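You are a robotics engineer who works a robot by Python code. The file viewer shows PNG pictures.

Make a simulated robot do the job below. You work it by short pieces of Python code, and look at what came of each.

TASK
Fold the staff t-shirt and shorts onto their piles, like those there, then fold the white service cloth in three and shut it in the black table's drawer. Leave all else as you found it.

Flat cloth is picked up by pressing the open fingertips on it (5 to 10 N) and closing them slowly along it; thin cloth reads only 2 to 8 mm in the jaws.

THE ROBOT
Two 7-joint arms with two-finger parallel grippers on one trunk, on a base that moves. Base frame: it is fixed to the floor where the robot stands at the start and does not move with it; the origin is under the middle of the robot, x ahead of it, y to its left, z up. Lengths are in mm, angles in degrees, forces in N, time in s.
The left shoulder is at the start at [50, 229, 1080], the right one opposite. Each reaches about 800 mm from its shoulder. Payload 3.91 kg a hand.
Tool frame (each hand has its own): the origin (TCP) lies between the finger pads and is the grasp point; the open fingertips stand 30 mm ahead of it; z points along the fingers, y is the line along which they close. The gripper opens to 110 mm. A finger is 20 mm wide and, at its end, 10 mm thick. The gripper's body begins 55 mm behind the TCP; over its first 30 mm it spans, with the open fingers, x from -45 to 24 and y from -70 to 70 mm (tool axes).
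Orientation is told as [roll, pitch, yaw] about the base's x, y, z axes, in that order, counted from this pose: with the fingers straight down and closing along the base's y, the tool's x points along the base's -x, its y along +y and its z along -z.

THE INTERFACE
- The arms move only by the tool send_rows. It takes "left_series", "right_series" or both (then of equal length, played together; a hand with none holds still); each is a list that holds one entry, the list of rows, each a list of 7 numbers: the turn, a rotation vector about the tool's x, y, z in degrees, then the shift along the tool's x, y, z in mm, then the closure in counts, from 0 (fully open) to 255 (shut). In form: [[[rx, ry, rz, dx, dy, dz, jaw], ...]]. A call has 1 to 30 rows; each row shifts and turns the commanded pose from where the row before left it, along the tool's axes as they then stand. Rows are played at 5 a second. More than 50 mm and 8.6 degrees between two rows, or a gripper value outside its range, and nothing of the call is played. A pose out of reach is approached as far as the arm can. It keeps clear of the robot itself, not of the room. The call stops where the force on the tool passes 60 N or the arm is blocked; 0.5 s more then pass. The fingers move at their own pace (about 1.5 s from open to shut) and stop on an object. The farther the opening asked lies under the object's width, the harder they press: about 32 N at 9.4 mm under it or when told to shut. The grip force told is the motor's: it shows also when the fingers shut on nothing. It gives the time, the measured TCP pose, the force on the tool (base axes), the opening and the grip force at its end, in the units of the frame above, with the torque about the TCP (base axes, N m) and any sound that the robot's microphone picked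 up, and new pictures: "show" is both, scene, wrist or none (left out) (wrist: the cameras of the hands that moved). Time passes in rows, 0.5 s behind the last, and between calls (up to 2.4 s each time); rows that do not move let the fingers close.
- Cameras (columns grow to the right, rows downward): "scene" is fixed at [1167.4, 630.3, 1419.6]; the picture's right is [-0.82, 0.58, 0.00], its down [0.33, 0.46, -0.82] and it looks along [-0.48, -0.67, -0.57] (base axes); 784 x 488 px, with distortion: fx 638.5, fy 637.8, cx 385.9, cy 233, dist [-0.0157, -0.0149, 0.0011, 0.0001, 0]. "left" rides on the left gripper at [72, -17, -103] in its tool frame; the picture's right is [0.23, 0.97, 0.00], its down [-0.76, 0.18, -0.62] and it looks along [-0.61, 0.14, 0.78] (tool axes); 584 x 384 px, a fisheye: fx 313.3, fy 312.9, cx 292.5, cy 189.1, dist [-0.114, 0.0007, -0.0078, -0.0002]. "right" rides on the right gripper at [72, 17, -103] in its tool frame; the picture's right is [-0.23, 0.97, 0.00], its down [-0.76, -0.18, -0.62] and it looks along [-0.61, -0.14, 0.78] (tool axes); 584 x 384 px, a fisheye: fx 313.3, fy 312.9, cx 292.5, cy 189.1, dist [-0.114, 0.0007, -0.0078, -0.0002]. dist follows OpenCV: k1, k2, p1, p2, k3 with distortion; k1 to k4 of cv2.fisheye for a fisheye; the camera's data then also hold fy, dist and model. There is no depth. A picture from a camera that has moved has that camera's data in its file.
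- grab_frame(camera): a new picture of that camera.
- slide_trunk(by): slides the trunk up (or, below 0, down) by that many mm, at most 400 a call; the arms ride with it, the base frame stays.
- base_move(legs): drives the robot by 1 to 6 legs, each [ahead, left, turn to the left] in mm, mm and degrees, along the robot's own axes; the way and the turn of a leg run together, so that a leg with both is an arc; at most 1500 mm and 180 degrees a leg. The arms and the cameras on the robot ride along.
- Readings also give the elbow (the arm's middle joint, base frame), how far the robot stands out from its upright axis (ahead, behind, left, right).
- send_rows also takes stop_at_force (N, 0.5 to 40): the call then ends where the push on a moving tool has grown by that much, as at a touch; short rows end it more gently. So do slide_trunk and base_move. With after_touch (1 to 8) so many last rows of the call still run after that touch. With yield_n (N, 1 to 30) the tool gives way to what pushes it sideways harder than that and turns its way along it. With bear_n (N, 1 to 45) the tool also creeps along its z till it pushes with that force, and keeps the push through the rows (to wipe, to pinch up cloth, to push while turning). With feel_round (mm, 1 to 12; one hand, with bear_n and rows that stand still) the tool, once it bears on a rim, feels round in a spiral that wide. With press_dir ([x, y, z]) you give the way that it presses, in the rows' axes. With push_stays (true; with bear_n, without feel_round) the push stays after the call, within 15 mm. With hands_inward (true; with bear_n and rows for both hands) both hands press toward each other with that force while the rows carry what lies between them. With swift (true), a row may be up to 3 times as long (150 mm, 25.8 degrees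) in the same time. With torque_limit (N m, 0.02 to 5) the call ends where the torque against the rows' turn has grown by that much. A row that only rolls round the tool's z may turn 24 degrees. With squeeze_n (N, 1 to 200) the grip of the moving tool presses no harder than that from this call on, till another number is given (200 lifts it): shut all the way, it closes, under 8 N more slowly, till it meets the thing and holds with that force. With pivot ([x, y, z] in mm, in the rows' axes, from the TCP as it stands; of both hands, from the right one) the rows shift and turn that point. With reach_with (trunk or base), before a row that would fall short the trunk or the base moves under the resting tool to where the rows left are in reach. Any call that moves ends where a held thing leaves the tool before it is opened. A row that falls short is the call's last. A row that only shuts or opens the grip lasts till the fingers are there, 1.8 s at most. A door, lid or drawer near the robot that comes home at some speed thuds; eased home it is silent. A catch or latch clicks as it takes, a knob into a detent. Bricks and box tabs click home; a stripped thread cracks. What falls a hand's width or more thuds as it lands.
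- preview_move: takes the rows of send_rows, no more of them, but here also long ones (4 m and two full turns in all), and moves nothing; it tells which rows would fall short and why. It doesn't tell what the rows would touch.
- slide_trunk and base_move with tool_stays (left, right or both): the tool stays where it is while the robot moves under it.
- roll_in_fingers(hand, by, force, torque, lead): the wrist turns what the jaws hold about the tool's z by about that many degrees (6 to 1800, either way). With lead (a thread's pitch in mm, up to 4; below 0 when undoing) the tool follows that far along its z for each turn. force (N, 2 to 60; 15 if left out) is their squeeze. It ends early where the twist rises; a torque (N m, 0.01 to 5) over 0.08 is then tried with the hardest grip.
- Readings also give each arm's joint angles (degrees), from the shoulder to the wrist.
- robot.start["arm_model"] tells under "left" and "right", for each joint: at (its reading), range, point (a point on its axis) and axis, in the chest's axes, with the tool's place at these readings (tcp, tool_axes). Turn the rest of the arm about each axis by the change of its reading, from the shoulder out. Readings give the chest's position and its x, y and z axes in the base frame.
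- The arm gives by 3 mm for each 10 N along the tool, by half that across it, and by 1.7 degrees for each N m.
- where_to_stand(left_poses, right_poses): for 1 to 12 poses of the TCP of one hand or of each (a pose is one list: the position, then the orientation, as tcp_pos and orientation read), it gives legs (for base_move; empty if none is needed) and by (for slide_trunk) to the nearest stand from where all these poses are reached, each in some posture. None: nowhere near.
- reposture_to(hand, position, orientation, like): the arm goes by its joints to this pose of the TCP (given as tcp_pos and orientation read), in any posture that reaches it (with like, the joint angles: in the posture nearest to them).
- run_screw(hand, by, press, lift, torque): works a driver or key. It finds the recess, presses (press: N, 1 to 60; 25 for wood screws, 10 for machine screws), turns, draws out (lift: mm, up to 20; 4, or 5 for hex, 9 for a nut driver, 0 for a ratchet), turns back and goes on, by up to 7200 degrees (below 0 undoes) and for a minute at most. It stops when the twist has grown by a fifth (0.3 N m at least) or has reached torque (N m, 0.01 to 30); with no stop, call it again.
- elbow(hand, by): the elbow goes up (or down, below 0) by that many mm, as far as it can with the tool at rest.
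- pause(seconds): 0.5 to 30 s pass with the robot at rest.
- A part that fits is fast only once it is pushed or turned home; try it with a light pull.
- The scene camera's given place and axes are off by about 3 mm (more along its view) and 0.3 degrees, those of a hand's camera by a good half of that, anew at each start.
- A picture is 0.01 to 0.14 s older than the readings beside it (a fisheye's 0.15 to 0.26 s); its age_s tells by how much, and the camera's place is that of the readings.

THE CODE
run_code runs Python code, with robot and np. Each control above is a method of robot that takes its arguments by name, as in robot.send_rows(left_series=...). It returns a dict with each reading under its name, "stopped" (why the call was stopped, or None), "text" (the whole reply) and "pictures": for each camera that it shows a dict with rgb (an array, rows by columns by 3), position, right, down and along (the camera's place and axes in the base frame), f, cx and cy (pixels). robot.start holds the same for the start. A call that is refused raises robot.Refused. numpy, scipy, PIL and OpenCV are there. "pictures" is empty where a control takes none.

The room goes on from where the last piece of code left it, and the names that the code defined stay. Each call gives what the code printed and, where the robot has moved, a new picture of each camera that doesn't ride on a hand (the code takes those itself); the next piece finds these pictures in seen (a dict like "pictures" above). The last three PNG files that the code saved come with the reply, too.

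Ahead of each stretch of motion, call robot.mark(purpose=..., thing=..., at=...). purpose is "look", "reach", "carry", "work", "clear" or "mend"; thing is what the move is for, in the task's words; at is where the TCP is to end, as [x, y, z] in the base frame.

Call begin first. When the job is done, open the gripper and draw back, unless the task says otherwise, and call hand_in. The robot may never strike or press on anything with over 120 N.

Request:
begin()

```text
The code runs in /workdir/runs/start0.
t: 0.0
left_tcp_pos: [396.0, 131.4, 1002.7]
left_orientation: [0.0, 0.0, 0.0]
left_ft_force: [-0.3, 0.3, -0.7]
left_ft_torque: [-0.01, -0.02, 0.02]
left_gripper_width: 110.0
left_grasp_force: 0.1
left_joint angles: [84.4, 34.5, -61.6, 111.5, 95.2, -115.2, 77.0]
left_elbow: [314.3, 390.4, 1062.7]
right_tcp_pos: [330.7, -123.6, 1039.7]
right_orientation: [0.0, 0.1, -0.1]
right_ft_force: [0.2, 0.2, 0.3]
right_ft_torque: [-0.01, -0.01, -0.01]
right_gripper_width: 109.9
right_grasp_force: 0.1
right_joint angles: [91.2, 34.9, -60.1, 121.2, -72.1, 115.2, -89.4]
right_elbow: [313.9, -392.3, 1095.1]
trunk travel left (down, up): [-300.0, 203.0]
robot x, y, heading: [1.2, 1.2, 0.0]
stands out: [440.0, 295.0, 459.0, 461.0]
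chest position: [0.2, -0.1, 1080.6]
chest axes: [[1.0, 0.0, 0.0], [0.0, 1.0, 0.0], [0.0, 0.0, 1.0]]
at 0 s; pictures: scene
```

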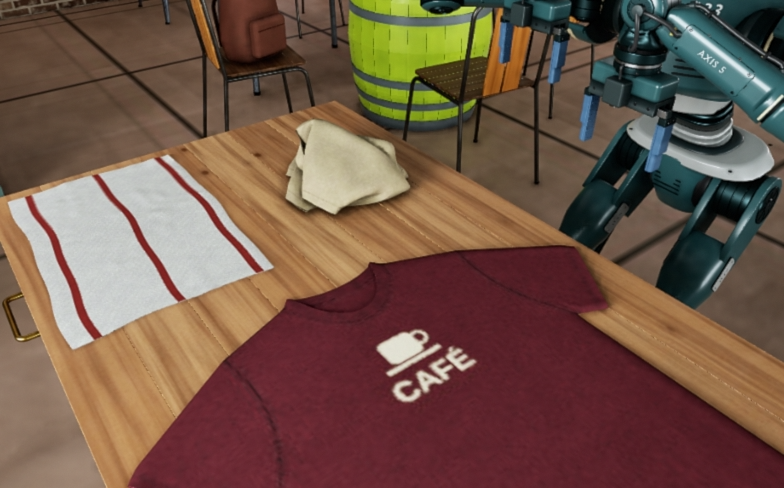

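```python
from PIL import Image
import json
print({k:(v if k not in('pictures','arm_model','text') else '...') for k,v in robot.start.items()})
print(robot.start['arm_model'])
def save(p,name,s=1):
    im=Image.fromarray(p['rgb'])
    if s!=1: im=im.resize((int(im.width*s),int(im.height*s)),Image.LANCZOS)
    im.save(name)
P={}
for c in ['scene','left','right']:
    r=robot.grab_frame(camera=c)
    print(r.keys())
    p=r['pictures'][c]; P[c]=p
    print({k:v for k,v in p.items() if k!='rgb'})
    save(p,c+'.png',2)
```

```text
{'stopped': None, 'text': '...', 't': 0.0, 'left_tcp_pos': [396.0, 131.4, 1002.7], 'left_orientation': [0.0, 0.0, 0.0], 'left_ft_force': [-0.3, 0.3, -0.7], 'left_ft_torque': [-0.01, -0.02, 0.02], 'left_gripper_width': 110.0, 'left_grasp_force': 0.1, 'left_joint angles': [84.4, 34.5, -61.6, 111.5, 95.2, -115.2, 77.0], 'left_elbow': [314.3, 390.4, 1062.7], 'right_tcp_pos': [330.7, -123.6, 1039.7], 'right_orientation': [0.0, 0.1, -0.1], 'right_ft_force': [0.2, 0.2, 0.3], 'right_ft_torque': [-0.01, -0.01, -0.01], 'right_gripper_width': 109.9, 'right_grasp_force': 0.1, 'right_joint angles': [91.2, 34.9, -60.1, 121.2, -72.1, 115.2, -89.4], 'right_elbow': [313.9, -392.3, 1095.1], 'trunk travel left (down, up)': [-300.0, 203.0], 'robot x, y, heading': [1.2, 1.2, 0.0], 'stands out': [440.0, 295.0, 459.0, 461.0], 'chest position': [0.2, -0.1, 1080.6], 'chest axes': [[1.0, 0.0, 0.0], [0.0, 1.0, 0.0], [0.0, 0.0, 1.0]], 'pictures': '...', 'arm_model': '...'}
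{'left': {'at': [84.43, 34.54, -61.56, 111.51, 95.19, -115.17, 76.99], 'range': [[-66.0, 170.0], [-23.0, 147.0], [-147.0, 147.0], [2.0, 144.0], [-164.0, 164.0], [-115.0, 115.0], [-172.0, 172.0]], 'point': [[50.0, 164.6, 0.0], [50.0, 229.0, 0.0], [126.2, 281.7, -7.4], [315.0, 390.3, -16.3], [353.8, 310.9, 26.2], [395.4, 131.0, 112.9], [395.4, 131.0, 57.9]], 'axis': [[0.0, -1.0, 0.0], [0.0971, 0.0, 0.9953], [-0.8198, -0.567, 0.08], [0.1834, -0.3923, -0.9014], [-0.204, 0.8818, -0.4253], [-0.9743, -0.2253, 0.0003], [0.0002, 0.0001, 1.0]], 'slides': [False, False, False, False, False, False, False], 'tcp': [395.4, 131.0, -77.1], 'tool_axes': [[-1.0, -0.0002, 0.0002], [-0.0002, 1.0, -0.0001], [-0.0002, -0.0001, -1.0]]}, 'right': {'at': [91.15, 34.91, -60.12, 121.25, -72.11, 115.16, -89.38], 'range': [[-66.0, 170.0], [-23.0, 147.0], [-147.0, 147.0], [2.0, 144.0], [-164.0, 164.0], [-115.0, 115.0], [-172.0, 172.0]], 'point': [[50.0, -164.6, 0.0], [50.0, -229.0, 0.0], [126.2, -282.2, 1.5], [313.9, -392.2, 15.3], [332.0, -307.7, 61.7], [330.0, -123.2, 148.6], [330.0, -123.1, 93.6]], 'axis': [[0.0, -1.0, 0.0], [0.0201, 0.0, -0.9998], [0.8199, -0.5723, 0.0165], [-0.3025, -0.4085, 0.8612], [-0.0097, 0.9048, 0.4258], [-0.9999, -0.0108, 0.0003], [-0.0003, 0.0007, -1.0]], 'slides': [False, False, False, False, False, False, False], 'tcp': [330.0, -123.0, -41.4], 'tool_axes': [[-1.0, -0.0001, 0.0003], [-0.0001, 1.0, 0.0007], [-0.0003, 0.0007, -1.0]]}}
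dict_keys(['stopped', 'text', 'taken', 'pictures'])
{'position': array([1167.4,  630.3, 1419.6]), 'right': array([-0.8156,  0.5786,  0.    ]), 'down': array([ 0.3287,  0.4633, -0.823 ]), 'along': array([-0.4762, -0.6712, -0.5681]), 'f': 638.5, 'cx': 385.9, 'cy': 233.0, 'fy': 637.8, 'dist': array([-0.0157, -0.0149,  0.0011,  0.0001,  0.    ]), 'model': 'radial', 'age_s': 0.033}
dict_keys(['stopped', 'text', 'taken', 'pictures'])
{'position': array([ 323.7,  114.7, 1105. ]), 'right': array([-0.2288,  0.9735,  0.0017]), 'down': array([0.7616, 0.178 , 0.6232]), 'along': array([ 0.6063,  0.1438, -0.7821]), 'f': 313.3, 'cx': 292.5, 'cy': 189.1, 'fy': 312.9, 'dist': array([-0.114 ,  0.0007, -0.0078, -0.0002]), 'model': 'fisheye', 'age_s': 0.205}
dict_keys(['stopped', 'text', 'taken', 'pictures'])
{'position': array([ 257.6, -105.2, 1141.3]), 'right': array([2.258e-01, 9.742e-01, 4.000e-04]), 'down': array([ 0.762 , -0.1769,  0.6229]), 'along': array([ 0.607 , -0.1404, -0.7822]), 'f': 313.3, 'cx': 292.5, 'cy': 189.1, 'fy': 312.9, 'dist': array([-0.114 ,  0.0007, -0.0078, -0.0002]), 'model': 'fisheye', 'age_s': 0.205}
at 0 s; pictures: scene.png, left.png, right.png
```

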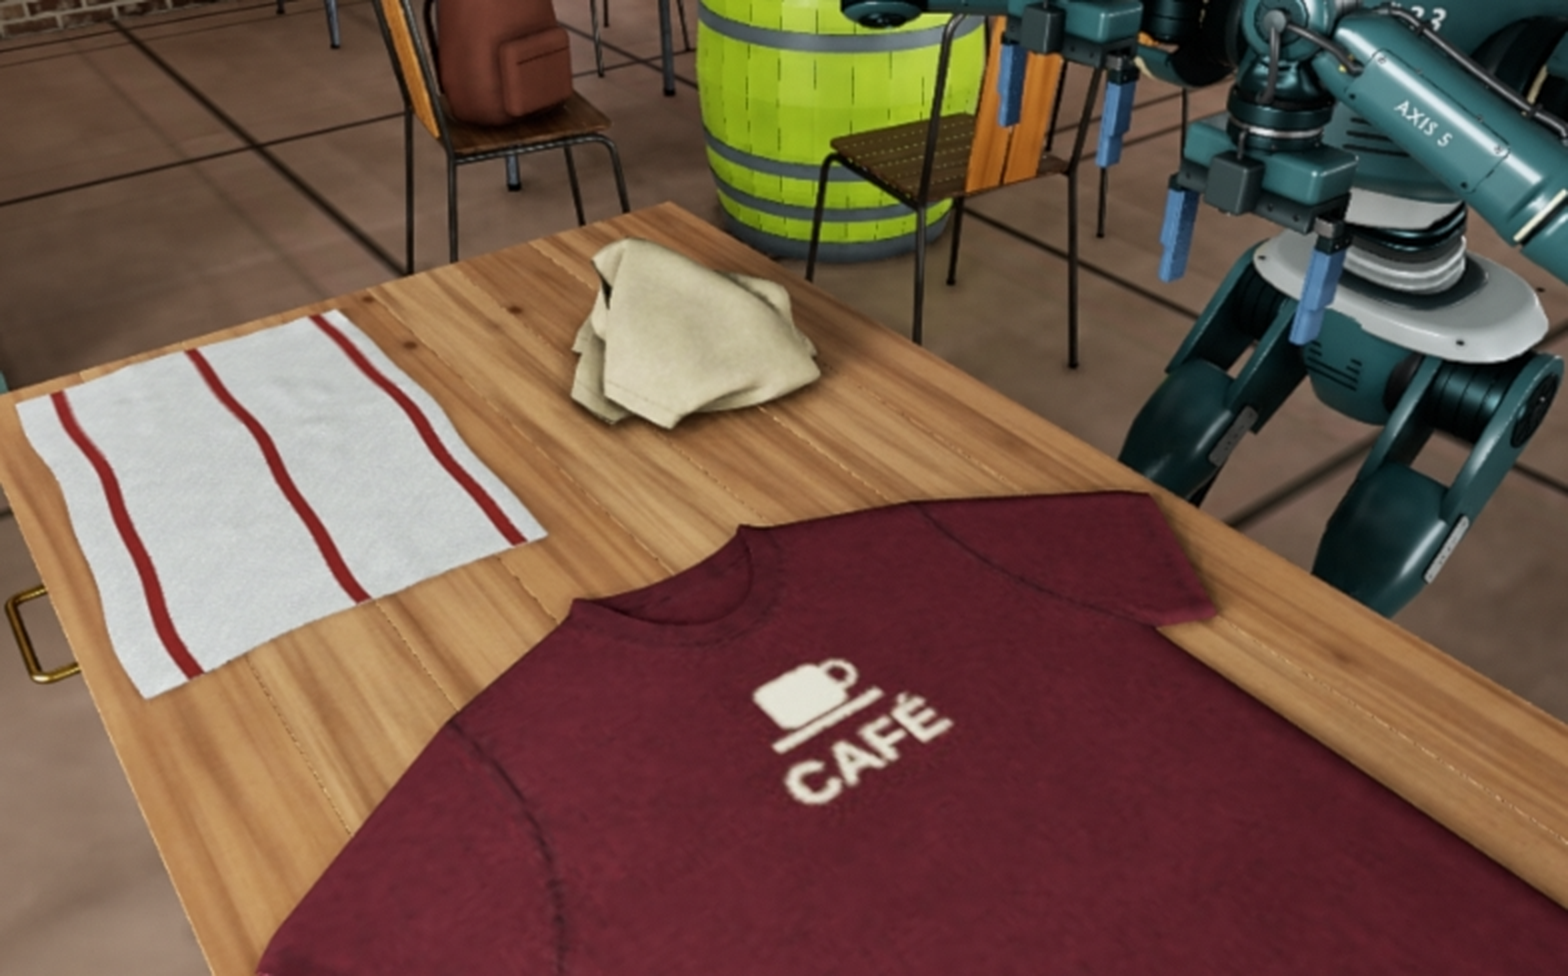

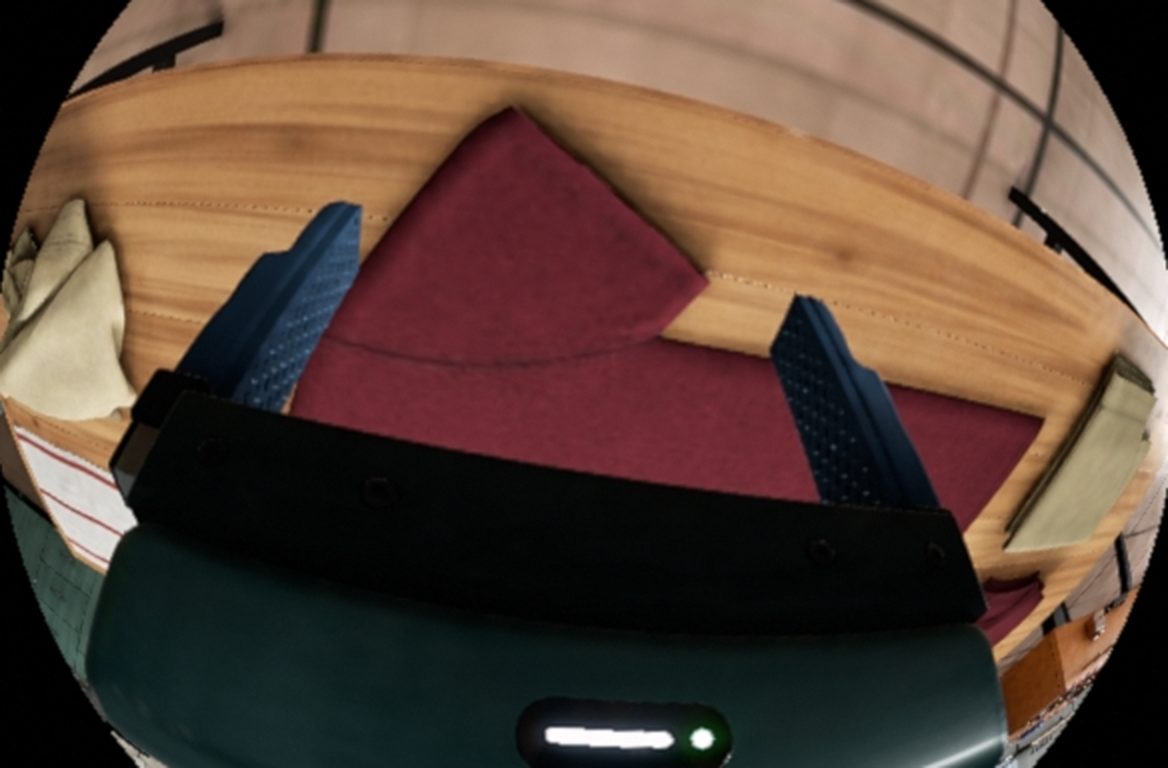

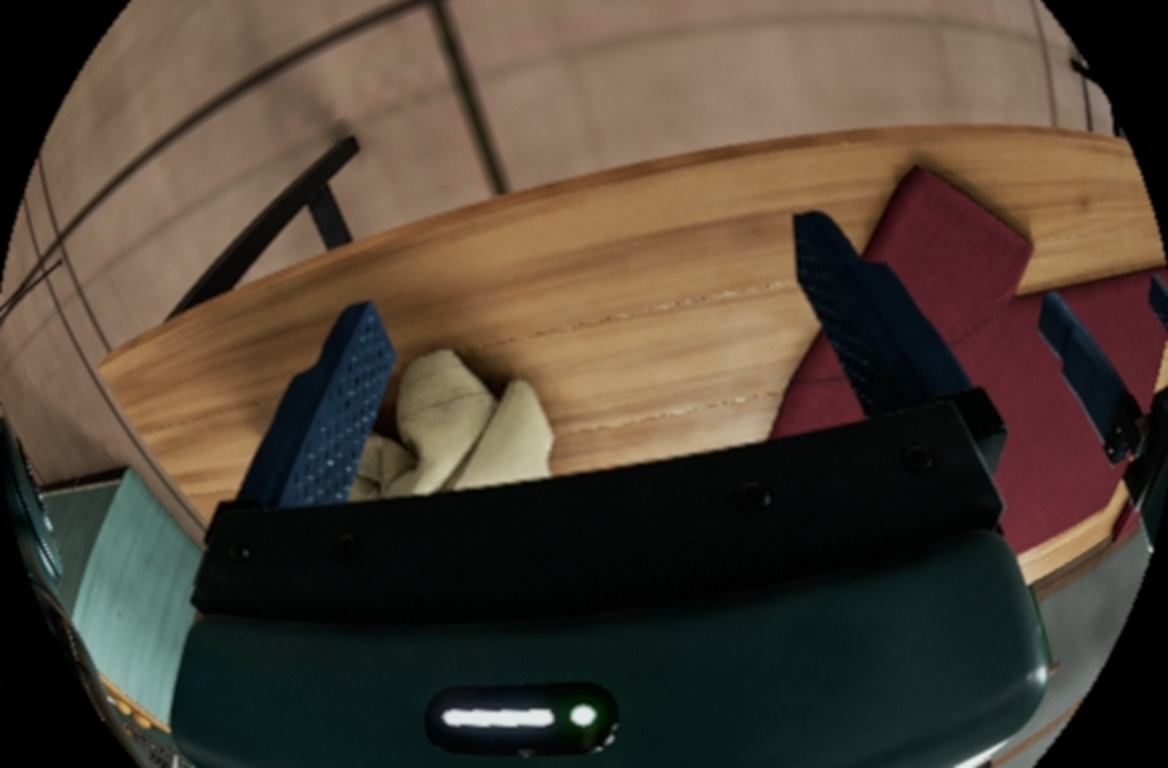

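```python
import cv2
from scipy.spatial.transform import Rotation as Rot
def K(p): return np.array([[p['f'],0,p['cx']],[0,p.get('fy',p['f']),p['cy']],[0,0,1.]])
def Rc(p): return np.array([p['right'],p['down'],p['along']],float)
def project(p,X):
    X=np.asarray(X,float); sh=X.shape[:-1]; X=X.reshape(-1,3)
    c=(X-p['position'])@Rc(p).T
    d=p['dist']
    if p['model']=='fisheye':
        r=np.hypot(c[:,0],c[:,1])+1e-9
        th=np.arctan2(r,c[:,2])
        td=th*(1+d[0]*th**2+d[1]*th**4+d[2]*th**6+d[3]*th**8)
        x=c[:,0]/r*td; y=c[:,1]/r*td
        bad=th>1.28
    else:
        z=np.where(c[:,2]>1,c[:,2],1)
        a=c[:,0]/z;b=c[:,1]/z; r2=a*a+b*b
        k=1+d[0]*r2+d[1]*r2**2+d[4]*r2**3
        x=a*k+2*d[2]*a*b+d[3]*(r2+2*a*a); y=b*k+d[2]*(r2+2*b*b)+2*d[3]*a*b
        bad=(c[:,2]<=1)|(r2>1.0)
    u=p['f']*x+p['cx']; v=p['fy']*y+p['cy']
    u[bad]=-1e4; v[bad]=-1e4
    return np.stack([u,v],-1).reshape(sh+(2,))
def ray(p,uv):
    u,v=uv
    x=(u-p['cx'])/p['f']; y=(v-p['cy'])/p['fy']; d=p['dist']
    if p['model']=='fisheye':
        td=np.hypot(x,y)+1e-12
        ths=np.linspace(0,1.35,4000); tds=ths*(1+d[0]*ths**2+d[1]*ths**4+d[2]*ths**6+d[3]*ths**8)
        tds=np.maximum.accumulate(tds)
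        th=np.interp(td,tds,ths)
        c=np.array([x/td*np.sin(th),y/td*np.sin(th),np.cos(th)])
    else:
        q=cv2.undistortPoints(np.array([[[u,v]]],float),K(p),np.array(d,float))[0,0]
        c=np.array([q[0],q[1],1.]); c/=np.linalg.norm(c)
    return c@Rc(p)
def onz(p,uv,z):
    d=ray(p,uv); t=(z-p['position'][2])/d[2]; return p['position']+t*d
def tri(obs):
    A=np.zeros((3,3));b=np.zeros(3)
    for p,uv in obs:
        d=ray(p,uv); M=np.eye(3)-np.outer(d,d); A+=M; b+=M@p['position']
    X=np.linalg.solve(A,b)
    return X,[round(float(np.linalg.norm(np.cross(X-p['position'],ray(p,uv)))),1) for p,uv in obs]
print(tri([(P['scene'],(1150/2,493/2)),(P['left'],(515/2,104/2)),(P['right'],(917/2,165/2))]))
print(tri([(P['scene'],(1218/2,615/2)),(P['left'],(709/2,282/2)),(P['right'],(1033/2,246/2))]))
print(tri([(P['scene'],(1158/2,628/2)),(P['left'],(661/2,337/2)),(P['right'],(1015/2,296/2))]))
print(tri([(P['scene'],(670/2,201/2)),(P['right'],(99/2,367/2))]))
```

```text
(array([401.88851427,  95.94036148, 785.19393827]), [6.0, 0.3, 6.1])
(array([481.4768438 , 229.65163008, 783.89910435]), [7.0, 2.3, 5.5])
(array([528.44898746, 212.79451133, 783.68247898]), [6.6, 1.1, 6.0])
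(array([ 406.03489042, -659.62320721,  787.2289629 ]), [3.0, 3.0])
at 0 s; pictures: none, as the robot has not moved
```

```python
from PIL import ImageDraw
def ortho(p,z=782,xr=(250,1300),yr=(-800,1200),s=0.7,grid=100,name=None,gain=1.0):
    # image: up = +x, left = +y
    W=int((yr[1]-yr[0])*s);H=int((xr[1]-xr[0])*s)
    ys=yr[1]-(np.arange(W)+.5)/s; xs=xr[1]-(np.arange(H)+.5)/s
    X=np.stack(np.broadcast_arrays(xs[:,None],ys[None,:],np.full((1,1),float(z))),-1)
    uv=project(p,X).astype(np.float32)
    im=cv2.remap(p['rgb'],uv[...,0],uv[...,1],cv2.INTER_CUBIC,borderValue=(0,0,0))
    if gain!=1: im=np.clip(im.astype(float)*gain,0,255).astype(np.uint8)
    I=Image.fromarray(im)
    if grid:
        d=ImageDraw.Draw(I,'RGBA')
        for x in range(int(np.ceil(xr[0]/grid)*grid),int(xr[1])+1,grid):
            r=(xr[1]-x)*s; d.line([(0,r),(W,r)],fill=(0,255,255,70)); d.text((2,r),str(x),fill=(255,255,0))
        for y in range(int(np.ceil(yr[0]/grid)*grid),int(yr[1])+1,grid):
            c=(yr[1]-y)*s; d.line([(c,0),(c,H)],fill=(0,255,255,70)); d.text((c+2,2),str(y),fill=(255,255,0))
    if name: I.save(name)
    return I
for c in P: ortho(P[c],name='o_'+c+'.png',yr=(-800,1400))
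```

```text
at 0 s; pictures: o_scene.png, o_left.png, o_right.png
```

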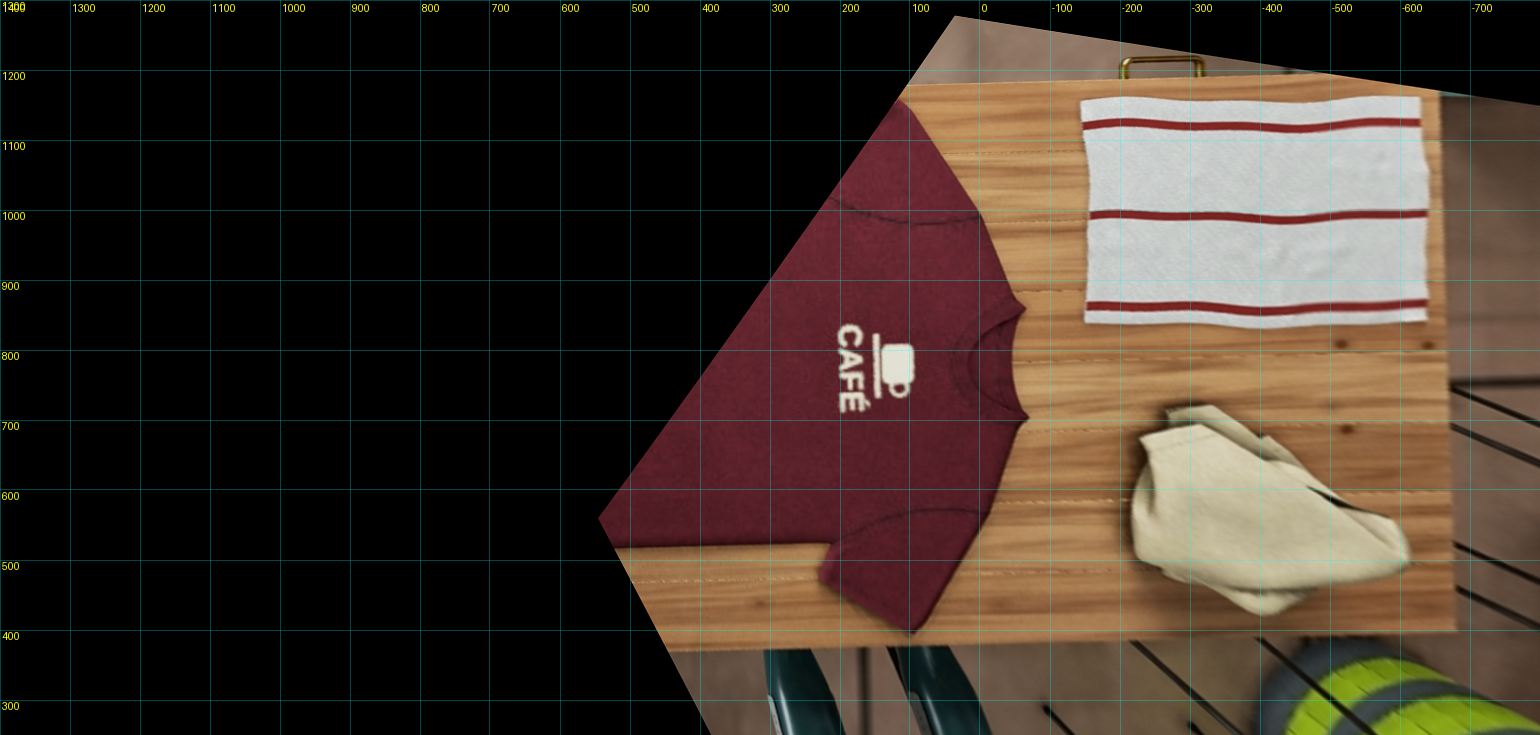

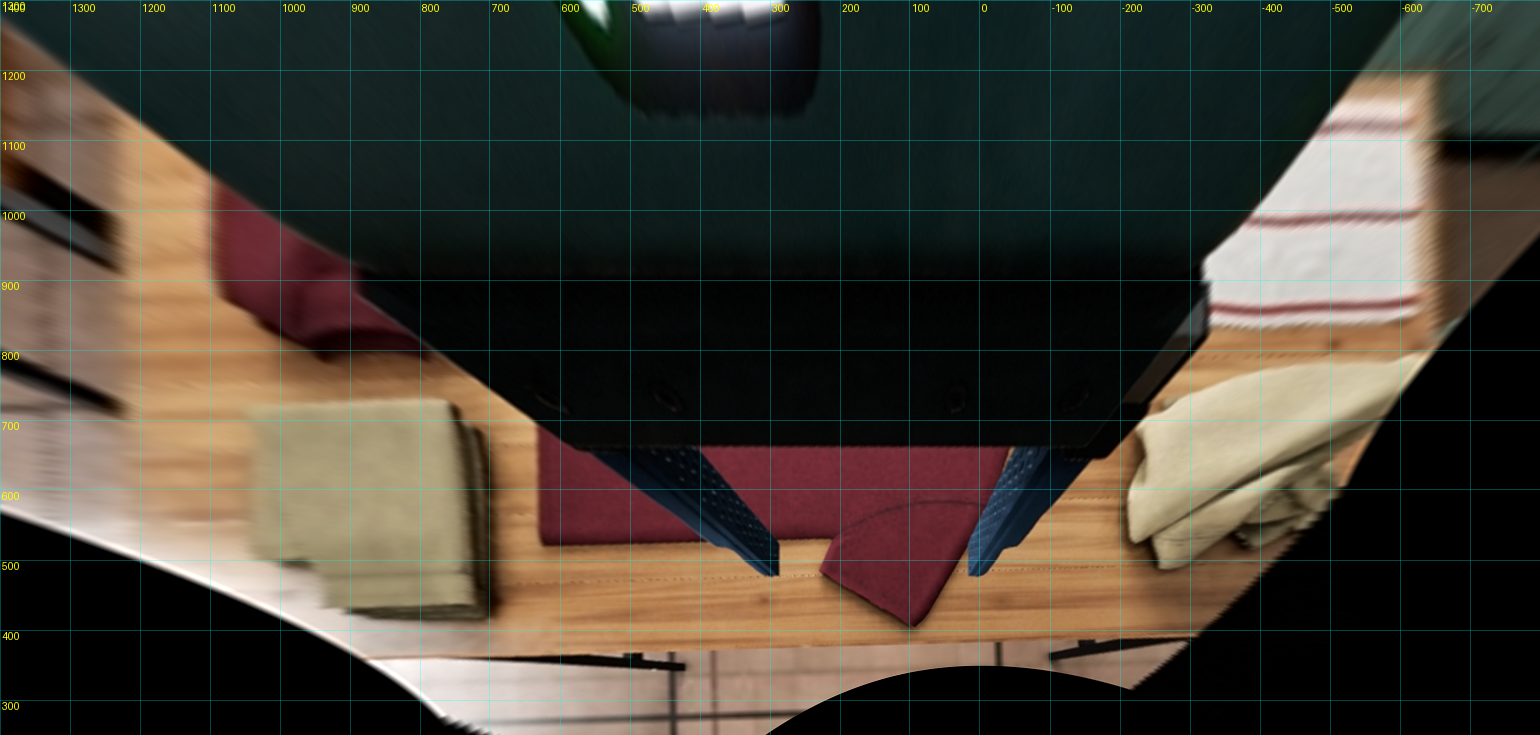

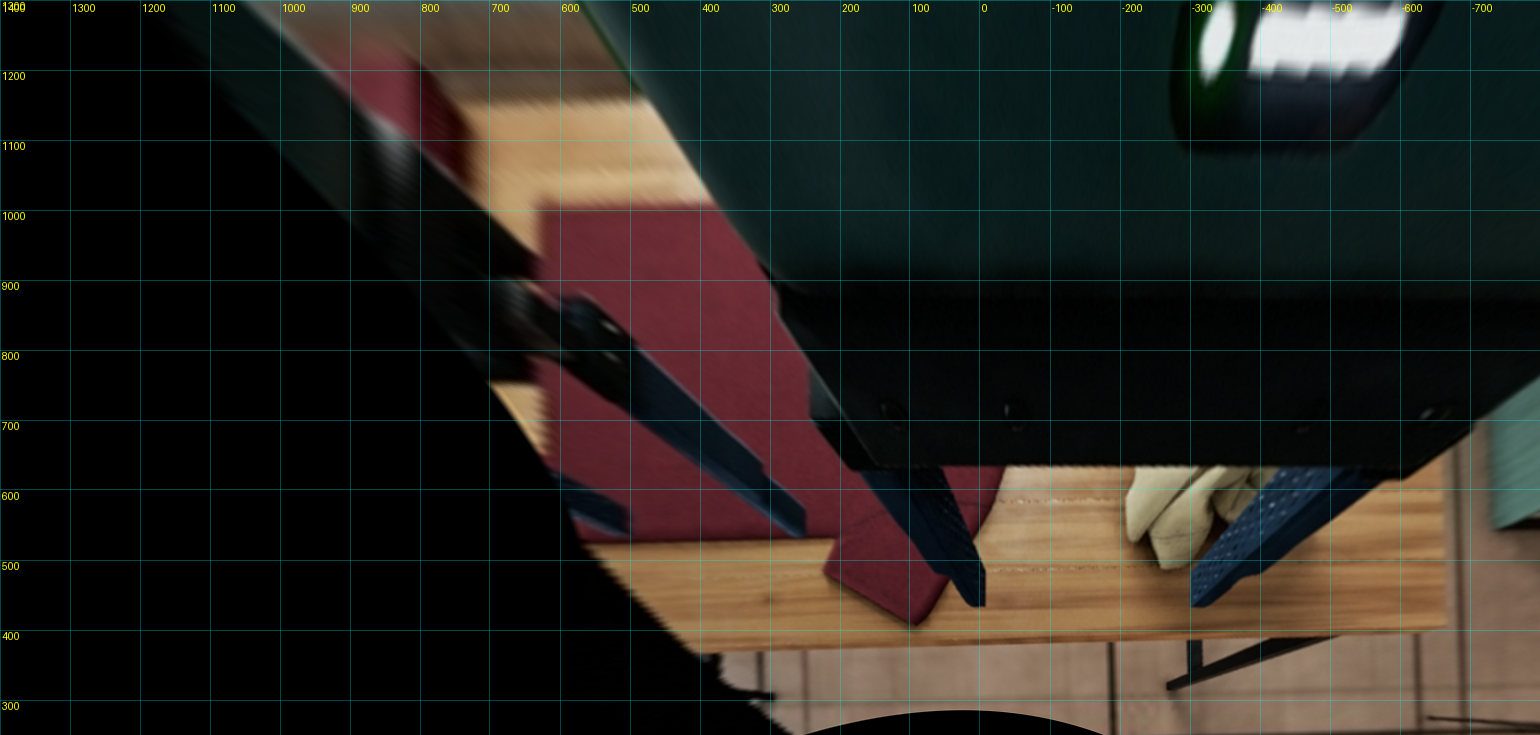

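```python
def saveup(p,name,s=2.5,gamma=0.8):
    a=(255*(p['rgb'][::-1,::-1]/255.)**gamma).astype(np.uint8)
    im=Image.fromarray(a); im=im.resize((int(im.width*s),int(im.height*s)),Image.LANCZOS); im.save(name)
saveup(P['left'],'l.png'); saveup(P['right'],'r.png')
R0=np.diag([-1.,1,-1])
def Rm(o): return Rot.from_euler('xyz',o,degrees=True).as_matrix()@R0
def Om(R): return Rot.from_matrix(R@R0).as_euler('xyz',degrees=True)
S=dict(robot.start)
for x in (600,700,800,900,1000):
    print(x, robot.where_to_stand(left_poses=[[x,229,810,0,0,0]]).get('text'))
```

```text
600 legs: [[75.0, 0.0, 0.0]]
by: 0.0
700 legs: [[225.0, 0.0, 0.0]]
by: 0.0
800 legs: [[225.0, -75.0, 0.0], [0.0, 0.0, -15.0]]
by: -100.0
900 legs: [[225.0, 150.0, 0.0], [0.0, 0.0, -90.0]]
by: -200.0
1000 legs: [[225.0, 225.0, 0.0], [0.0, 0.0, -90.0]]
by: -200.0
at 0 s; pictures: scene, l.png, r.png
```

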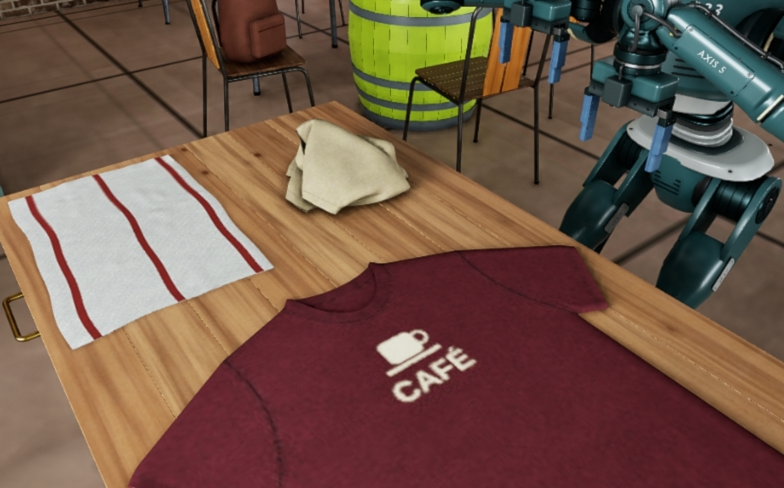

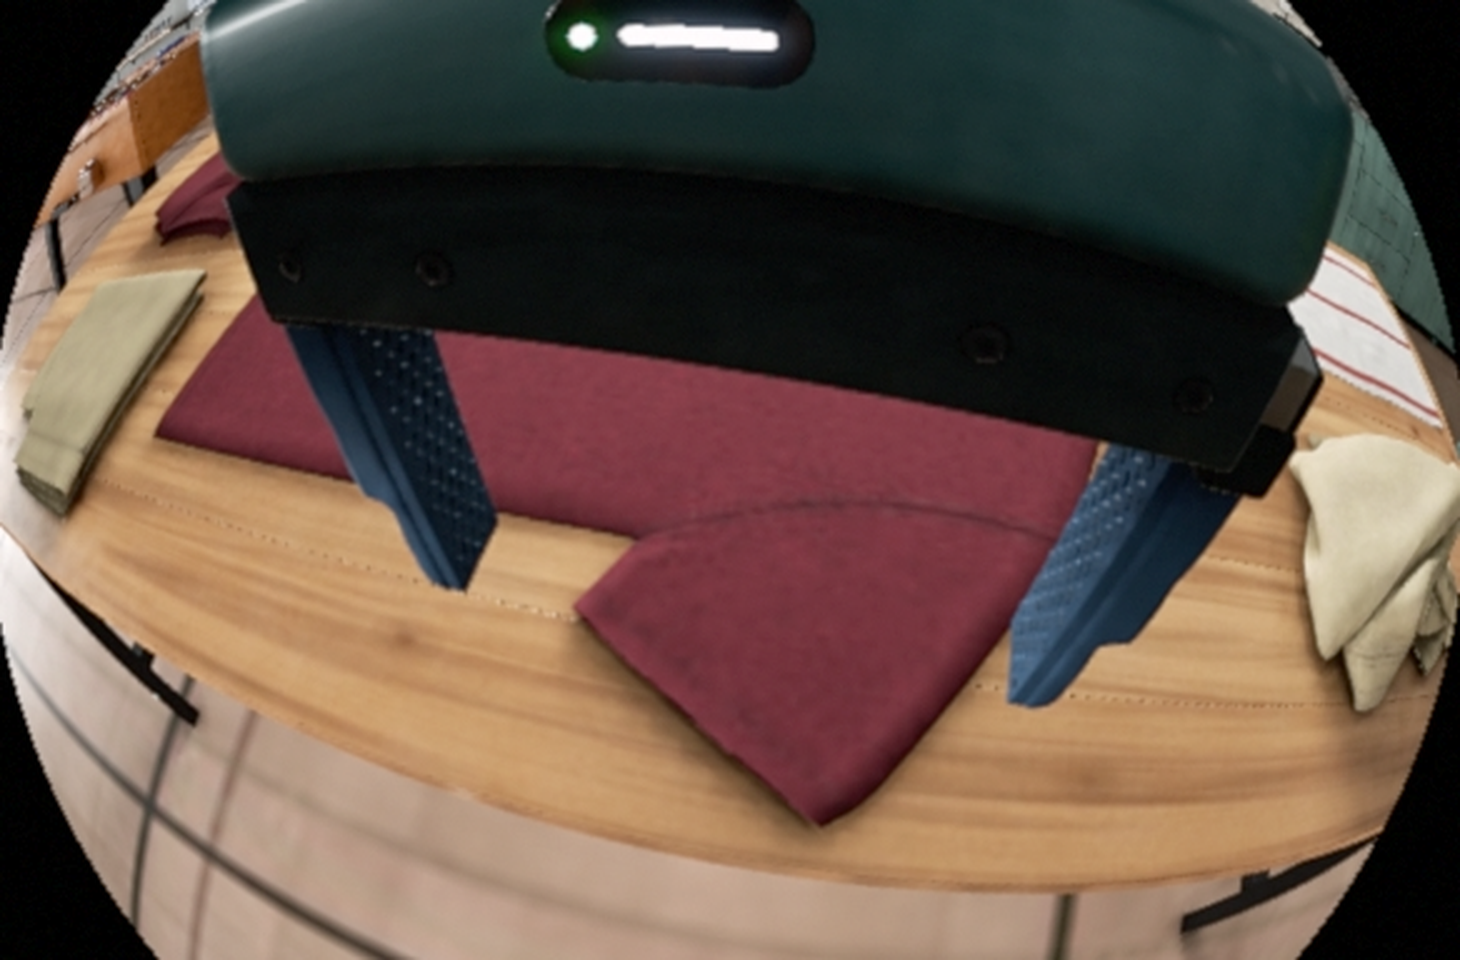

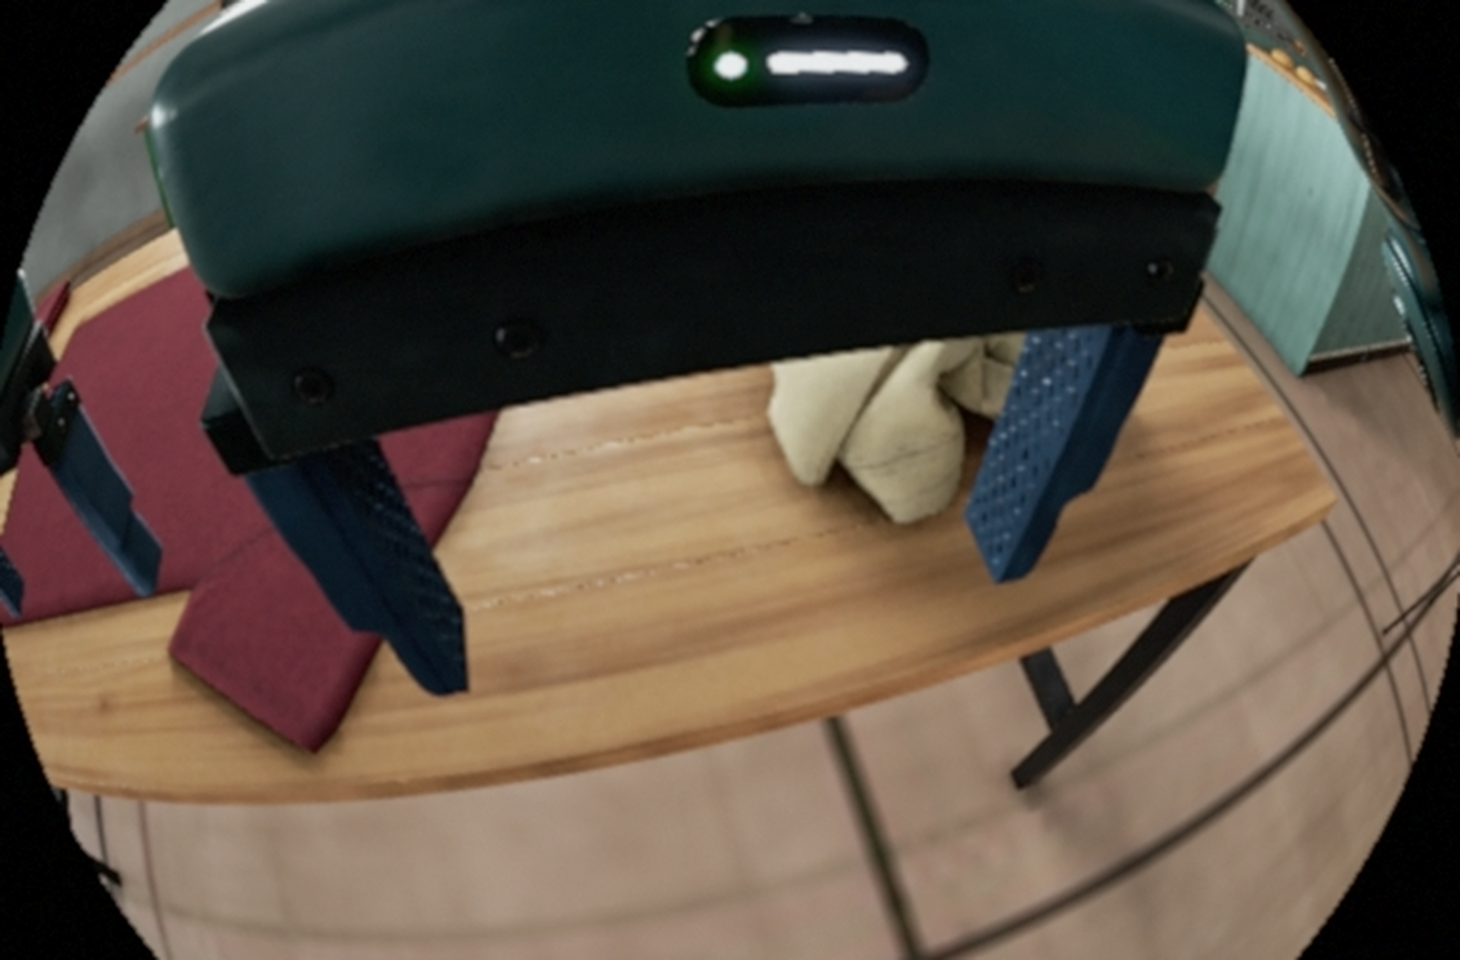

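```python
from scipy.spatial.transform import Slerp
from scipy.interpolate import PchipInterpolator
JAW={'left':0,'right':0}
def upd(r):
    for k,v in r.items():
        if k not in('pictures',): S[k]=v
    return r
def cur(h): return np.array(S[h+'_tcp_pos'],float),Rm(S[h+'_orientation'])
def brief(r=None):
    r=r or S
    print('t',S['t'],'stopped:',r.get('stopped'),'base',S['robot x, y, heading'],'chest',S['chest position'])
    for h in('left','right'):
        print(' ',h,S[h+'_tcp_pos'],S[h+'_orientation'],'F',S[h+'_ft_force'],'w',S[h+'_gripper_width'],'g',S[h+'_grasp_force'],'q',S[h+'_joint angles'],'el',S[h+'_elbow'])
    for l in r.get('text','').split('\n'):
        if not any(l.startswith(a) for a in('left_','right_','t:','chest','robot x','stands out','trunk travel')) and l.strip(): print('  >',l)
def asR(o):
    o=np.asarray(o,float); return o if o.shape==(3,3) else Rm(o)
def curve(h,wps,start=None):
    # wps: (pos, orient or None, jaw or None); returns dense samples and a length in "rows" for unit limits
    p,R=cur(h) if start is None else (np.array(start[0],float),asR(start[1]))
    ps=[p];Rs=[R];js=[JAW[h] if start is None or len(start)<3 else start[2]]
    for w in wps:
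        ps.append(np.array(w[0],float) if w[0] is not None else ps[-1])
        Rs.append(asR(w[1]) if len(w)>1 and w[1] is not None else Rs[-1])
        js.append(w[2] if len(w)>2 and w[2] is not None else js[-1])
    return np.array(ps),Rs,np.array(js,float)
def seglen(c,v,w):
    ps,Rs,js=c
    return np.array([max(np.linalg.norm(ps[i+1]-ps[i])/v,np.degrees(Rot.from_matrix(Rs[i].T@Rs[i+1]).magnitude())/w,0.3) for i in range(len(ps)-1)])
def ease(n,a=2):
    sp=np.array([min(1,(i+1)/(a+1),(n-i)/(a+1)) for i in range(n)]); return np.cumsum(sp)/sp.sum(),sp.sum()
def plan(L=None,R=None,v=42,w=7.5,a=1,startL=None,startR=None,n=None):
    cs={h:curve(h,x,s) for h,x,s in(('left',L,startL),('right',R,startR)) if x}
    ls={h:seglen(c,v,w) for h,c in cs.items()}
    if len(cs)==2 and len(L)==len(R):
        m=np.maximum(ls['left'],ls['right']); ls={h:m for h in cs}
    T=max(l.sum() for l in ls.values())
    if n is None:
        n=1
        while ease(n,a)[1]<T: n+=1
    while True:
        u,_=ease(n,a); out={}; ok=True
        for h,(ps,Rs,js) in cs.items():
            t=np.r_[0,np.cumsum(ls[h])]; t/=t[-1]; uu=np.clip(u,0,1)
            pp=PchipInterpolator(t,ps)(uu) if len(ps)>2 else ps[0]+uu[:,None]*(ps[1]-ps[0])
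            RR=Slerp(t,Rot.from_matrix(np.array(Rs)))(uu).as_matrix(); jj=np.interp(uu,t,js)
            out[h]=[(pp[i],RR[i],jj[i]) for i in range(n)]
            rows=torows(out[h],(ps[0],Rs[0]))
            if max(np.linalg.norm(r[3:6]) for r in rows)>49.5 or max(np.linalg.norm(r[:3]) for r in rows)>8.5: ok=False
        if ok: return out
        n+=1
def torows(poses,start):
    p,R=start; rows=[]
    for q,Q,j in poses:
        rv=Rot.from_matrix(R.T@Q).as_rotvec(degrees=True); d=R.T@(q-p)
        rows.append([float(round(x,3)) for x in(*rv,*d)]+[int(round(j))]); p,R=q,Q
    return rows
def prev(pl,full=True):
    kw={}
    for h,ps in pl.items():
        rows=torows(ps,cur(h))
        if len(rows)>30:
            idx=np.unique(np.round(np.linspace(0,len(ps)-1,30)).astype(int)); rows=torows([ps[i] for i in idx],cur(h))
        kw[h+'_series']=[rows]
    r=robot.preview_move(**kw); print(r['text']); return r
def play(pl,show='none',quiet=False,**kw):
    n=len(next(iter(pl.values()))); rows={h:torows(ps,cur(h)) for h,ps in pl.items()}
    k=int(np.ceil(n/30)); idx=np.round(np.linspace(0,n,k+1)).astype(int)
    for a,b in zip(idx[:-1],idx[1:]):
        r=upd(robot.send_rows(show=show,**{h+'_series':[x[a:b]] for h,x in rows.items()},**kw))
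        for h in rows: JAW[h]=rows[h][b-1][6]
        if r['stopped']: break
    if not quiet: brief(r)
    return r
def snap(c):
    P[c]=robot.grab_frame(camera=c)['pictures'][c]; LOG.append((c,S['t'],P[c])); return P[c]
LOG=[(c,0,P[c]) for c in P]
pl=plan(L=[([480,480,1200],[0,-20,25])],R=[([480,-200,1230],[0,-58,-10])])
print(len(pl['left'])); prev(pl)
```

```text
11
every row is in reach
at 0 s; pictures: scene
```

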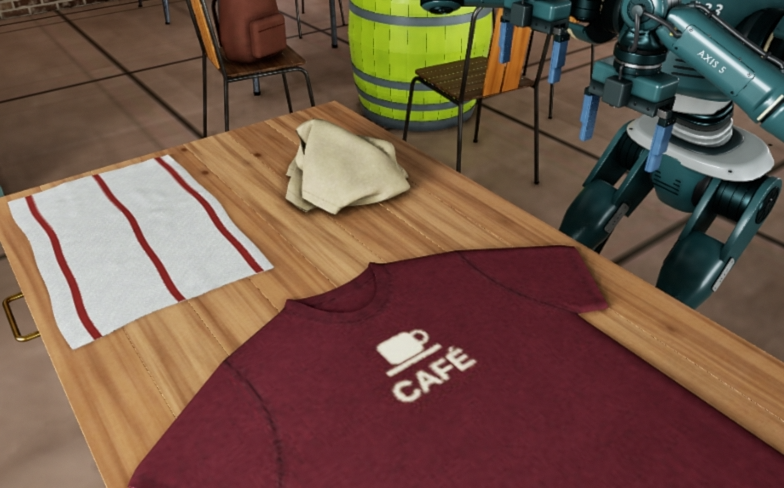

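```python
robot.mark(purpose="look",thing="piles of t-shirts and shorts, black table",at=[600,720,1140])
r=upd(robot.base_move(legs=[[70,290,-1.5]])); brief(r)
pl=plan(L=[([600,720,1140],[0,-6,70])],R=[([540,90,1200],[0,-55,0])])
rr=prev(pl)
```

```text
t 3.2 stopped: None base [71.0, 289.1, -1.8] chest [74.5, 287.4, 1080.1]
  left [472.9, 407.9, 1002.5] [0.0, 0.0, -1.6] F [0.6, -0.3, -0.5] w 110.0 g 0.1 q [84.4, 34.6, -61.6, 111.5, 95.2, -115.2, 77.0] el [398.9, 668.6, 1063.2]
  right [400.0, 154.6, 1038.1] [0.1, -0.1, -1.7] F [0.7, 0.1, 0.0] w 109.9 g 0.0 q [91.2, 34.9, -60.1, 121.2, -72.1, 115.2, -89.4] el [376.8, -112.5, 1093.7]
every row is in reach
at 3 s; pictures: scene
```

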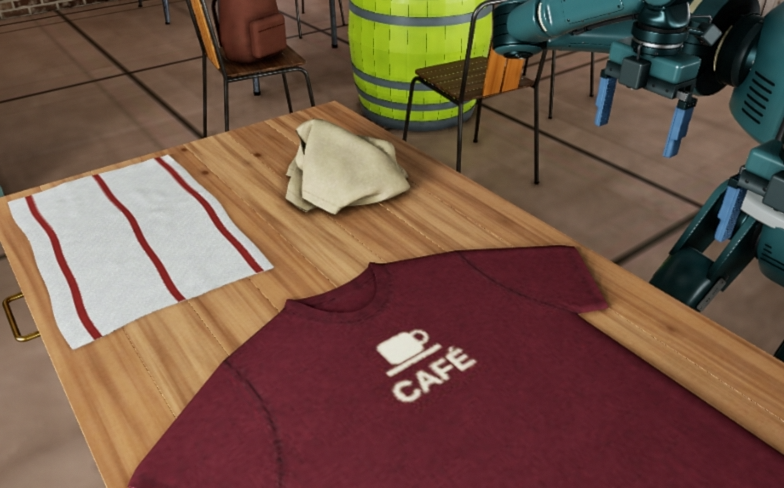

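```python
snap('left');snap('right')
r=play(pl)
snap('left');snap('right')
saveup(P['left'],'l.png'); saveup(P['right'],'r.png')
ortho(P['left'],z=810,xr=(300,1250),yr=(500,1350),s=1.2,name='o.png',gain=1.2)
```

```text
t 6.0 stopped: None base [71.0, 289.3, -1.8] chest [72.5, 286.7, 1082.0]
  left [599.7, 720.0, 1140.2] [0.3, -5.9, 70.1] F [-0.2, -0.6, -0.1] w 110.0 g 0.2 q [125.6, 47.5, -104.6, 55.5, 96.6, -112.3, 76.9] el [323.8, 724.7, 1206.3]
  right [541.1, 90.5, 1200.8] [-0.1, -54.8, 0.5] F [-0.7, 0.5, -0.4] w 109.9 g 0.0 q [116.9, 49.1, -73.6, 116.7, -107.7, 92.0, -116.6] el [303.5, -172.8, 1186.1]
  > left joints allow a turn about the tool's z of: [250.0, -90.0]
  > right joints allow a turn about the tool's z of: [300.0, -50.0]
at 6 s; pictures: scene, l.png, r.png, o.png
```

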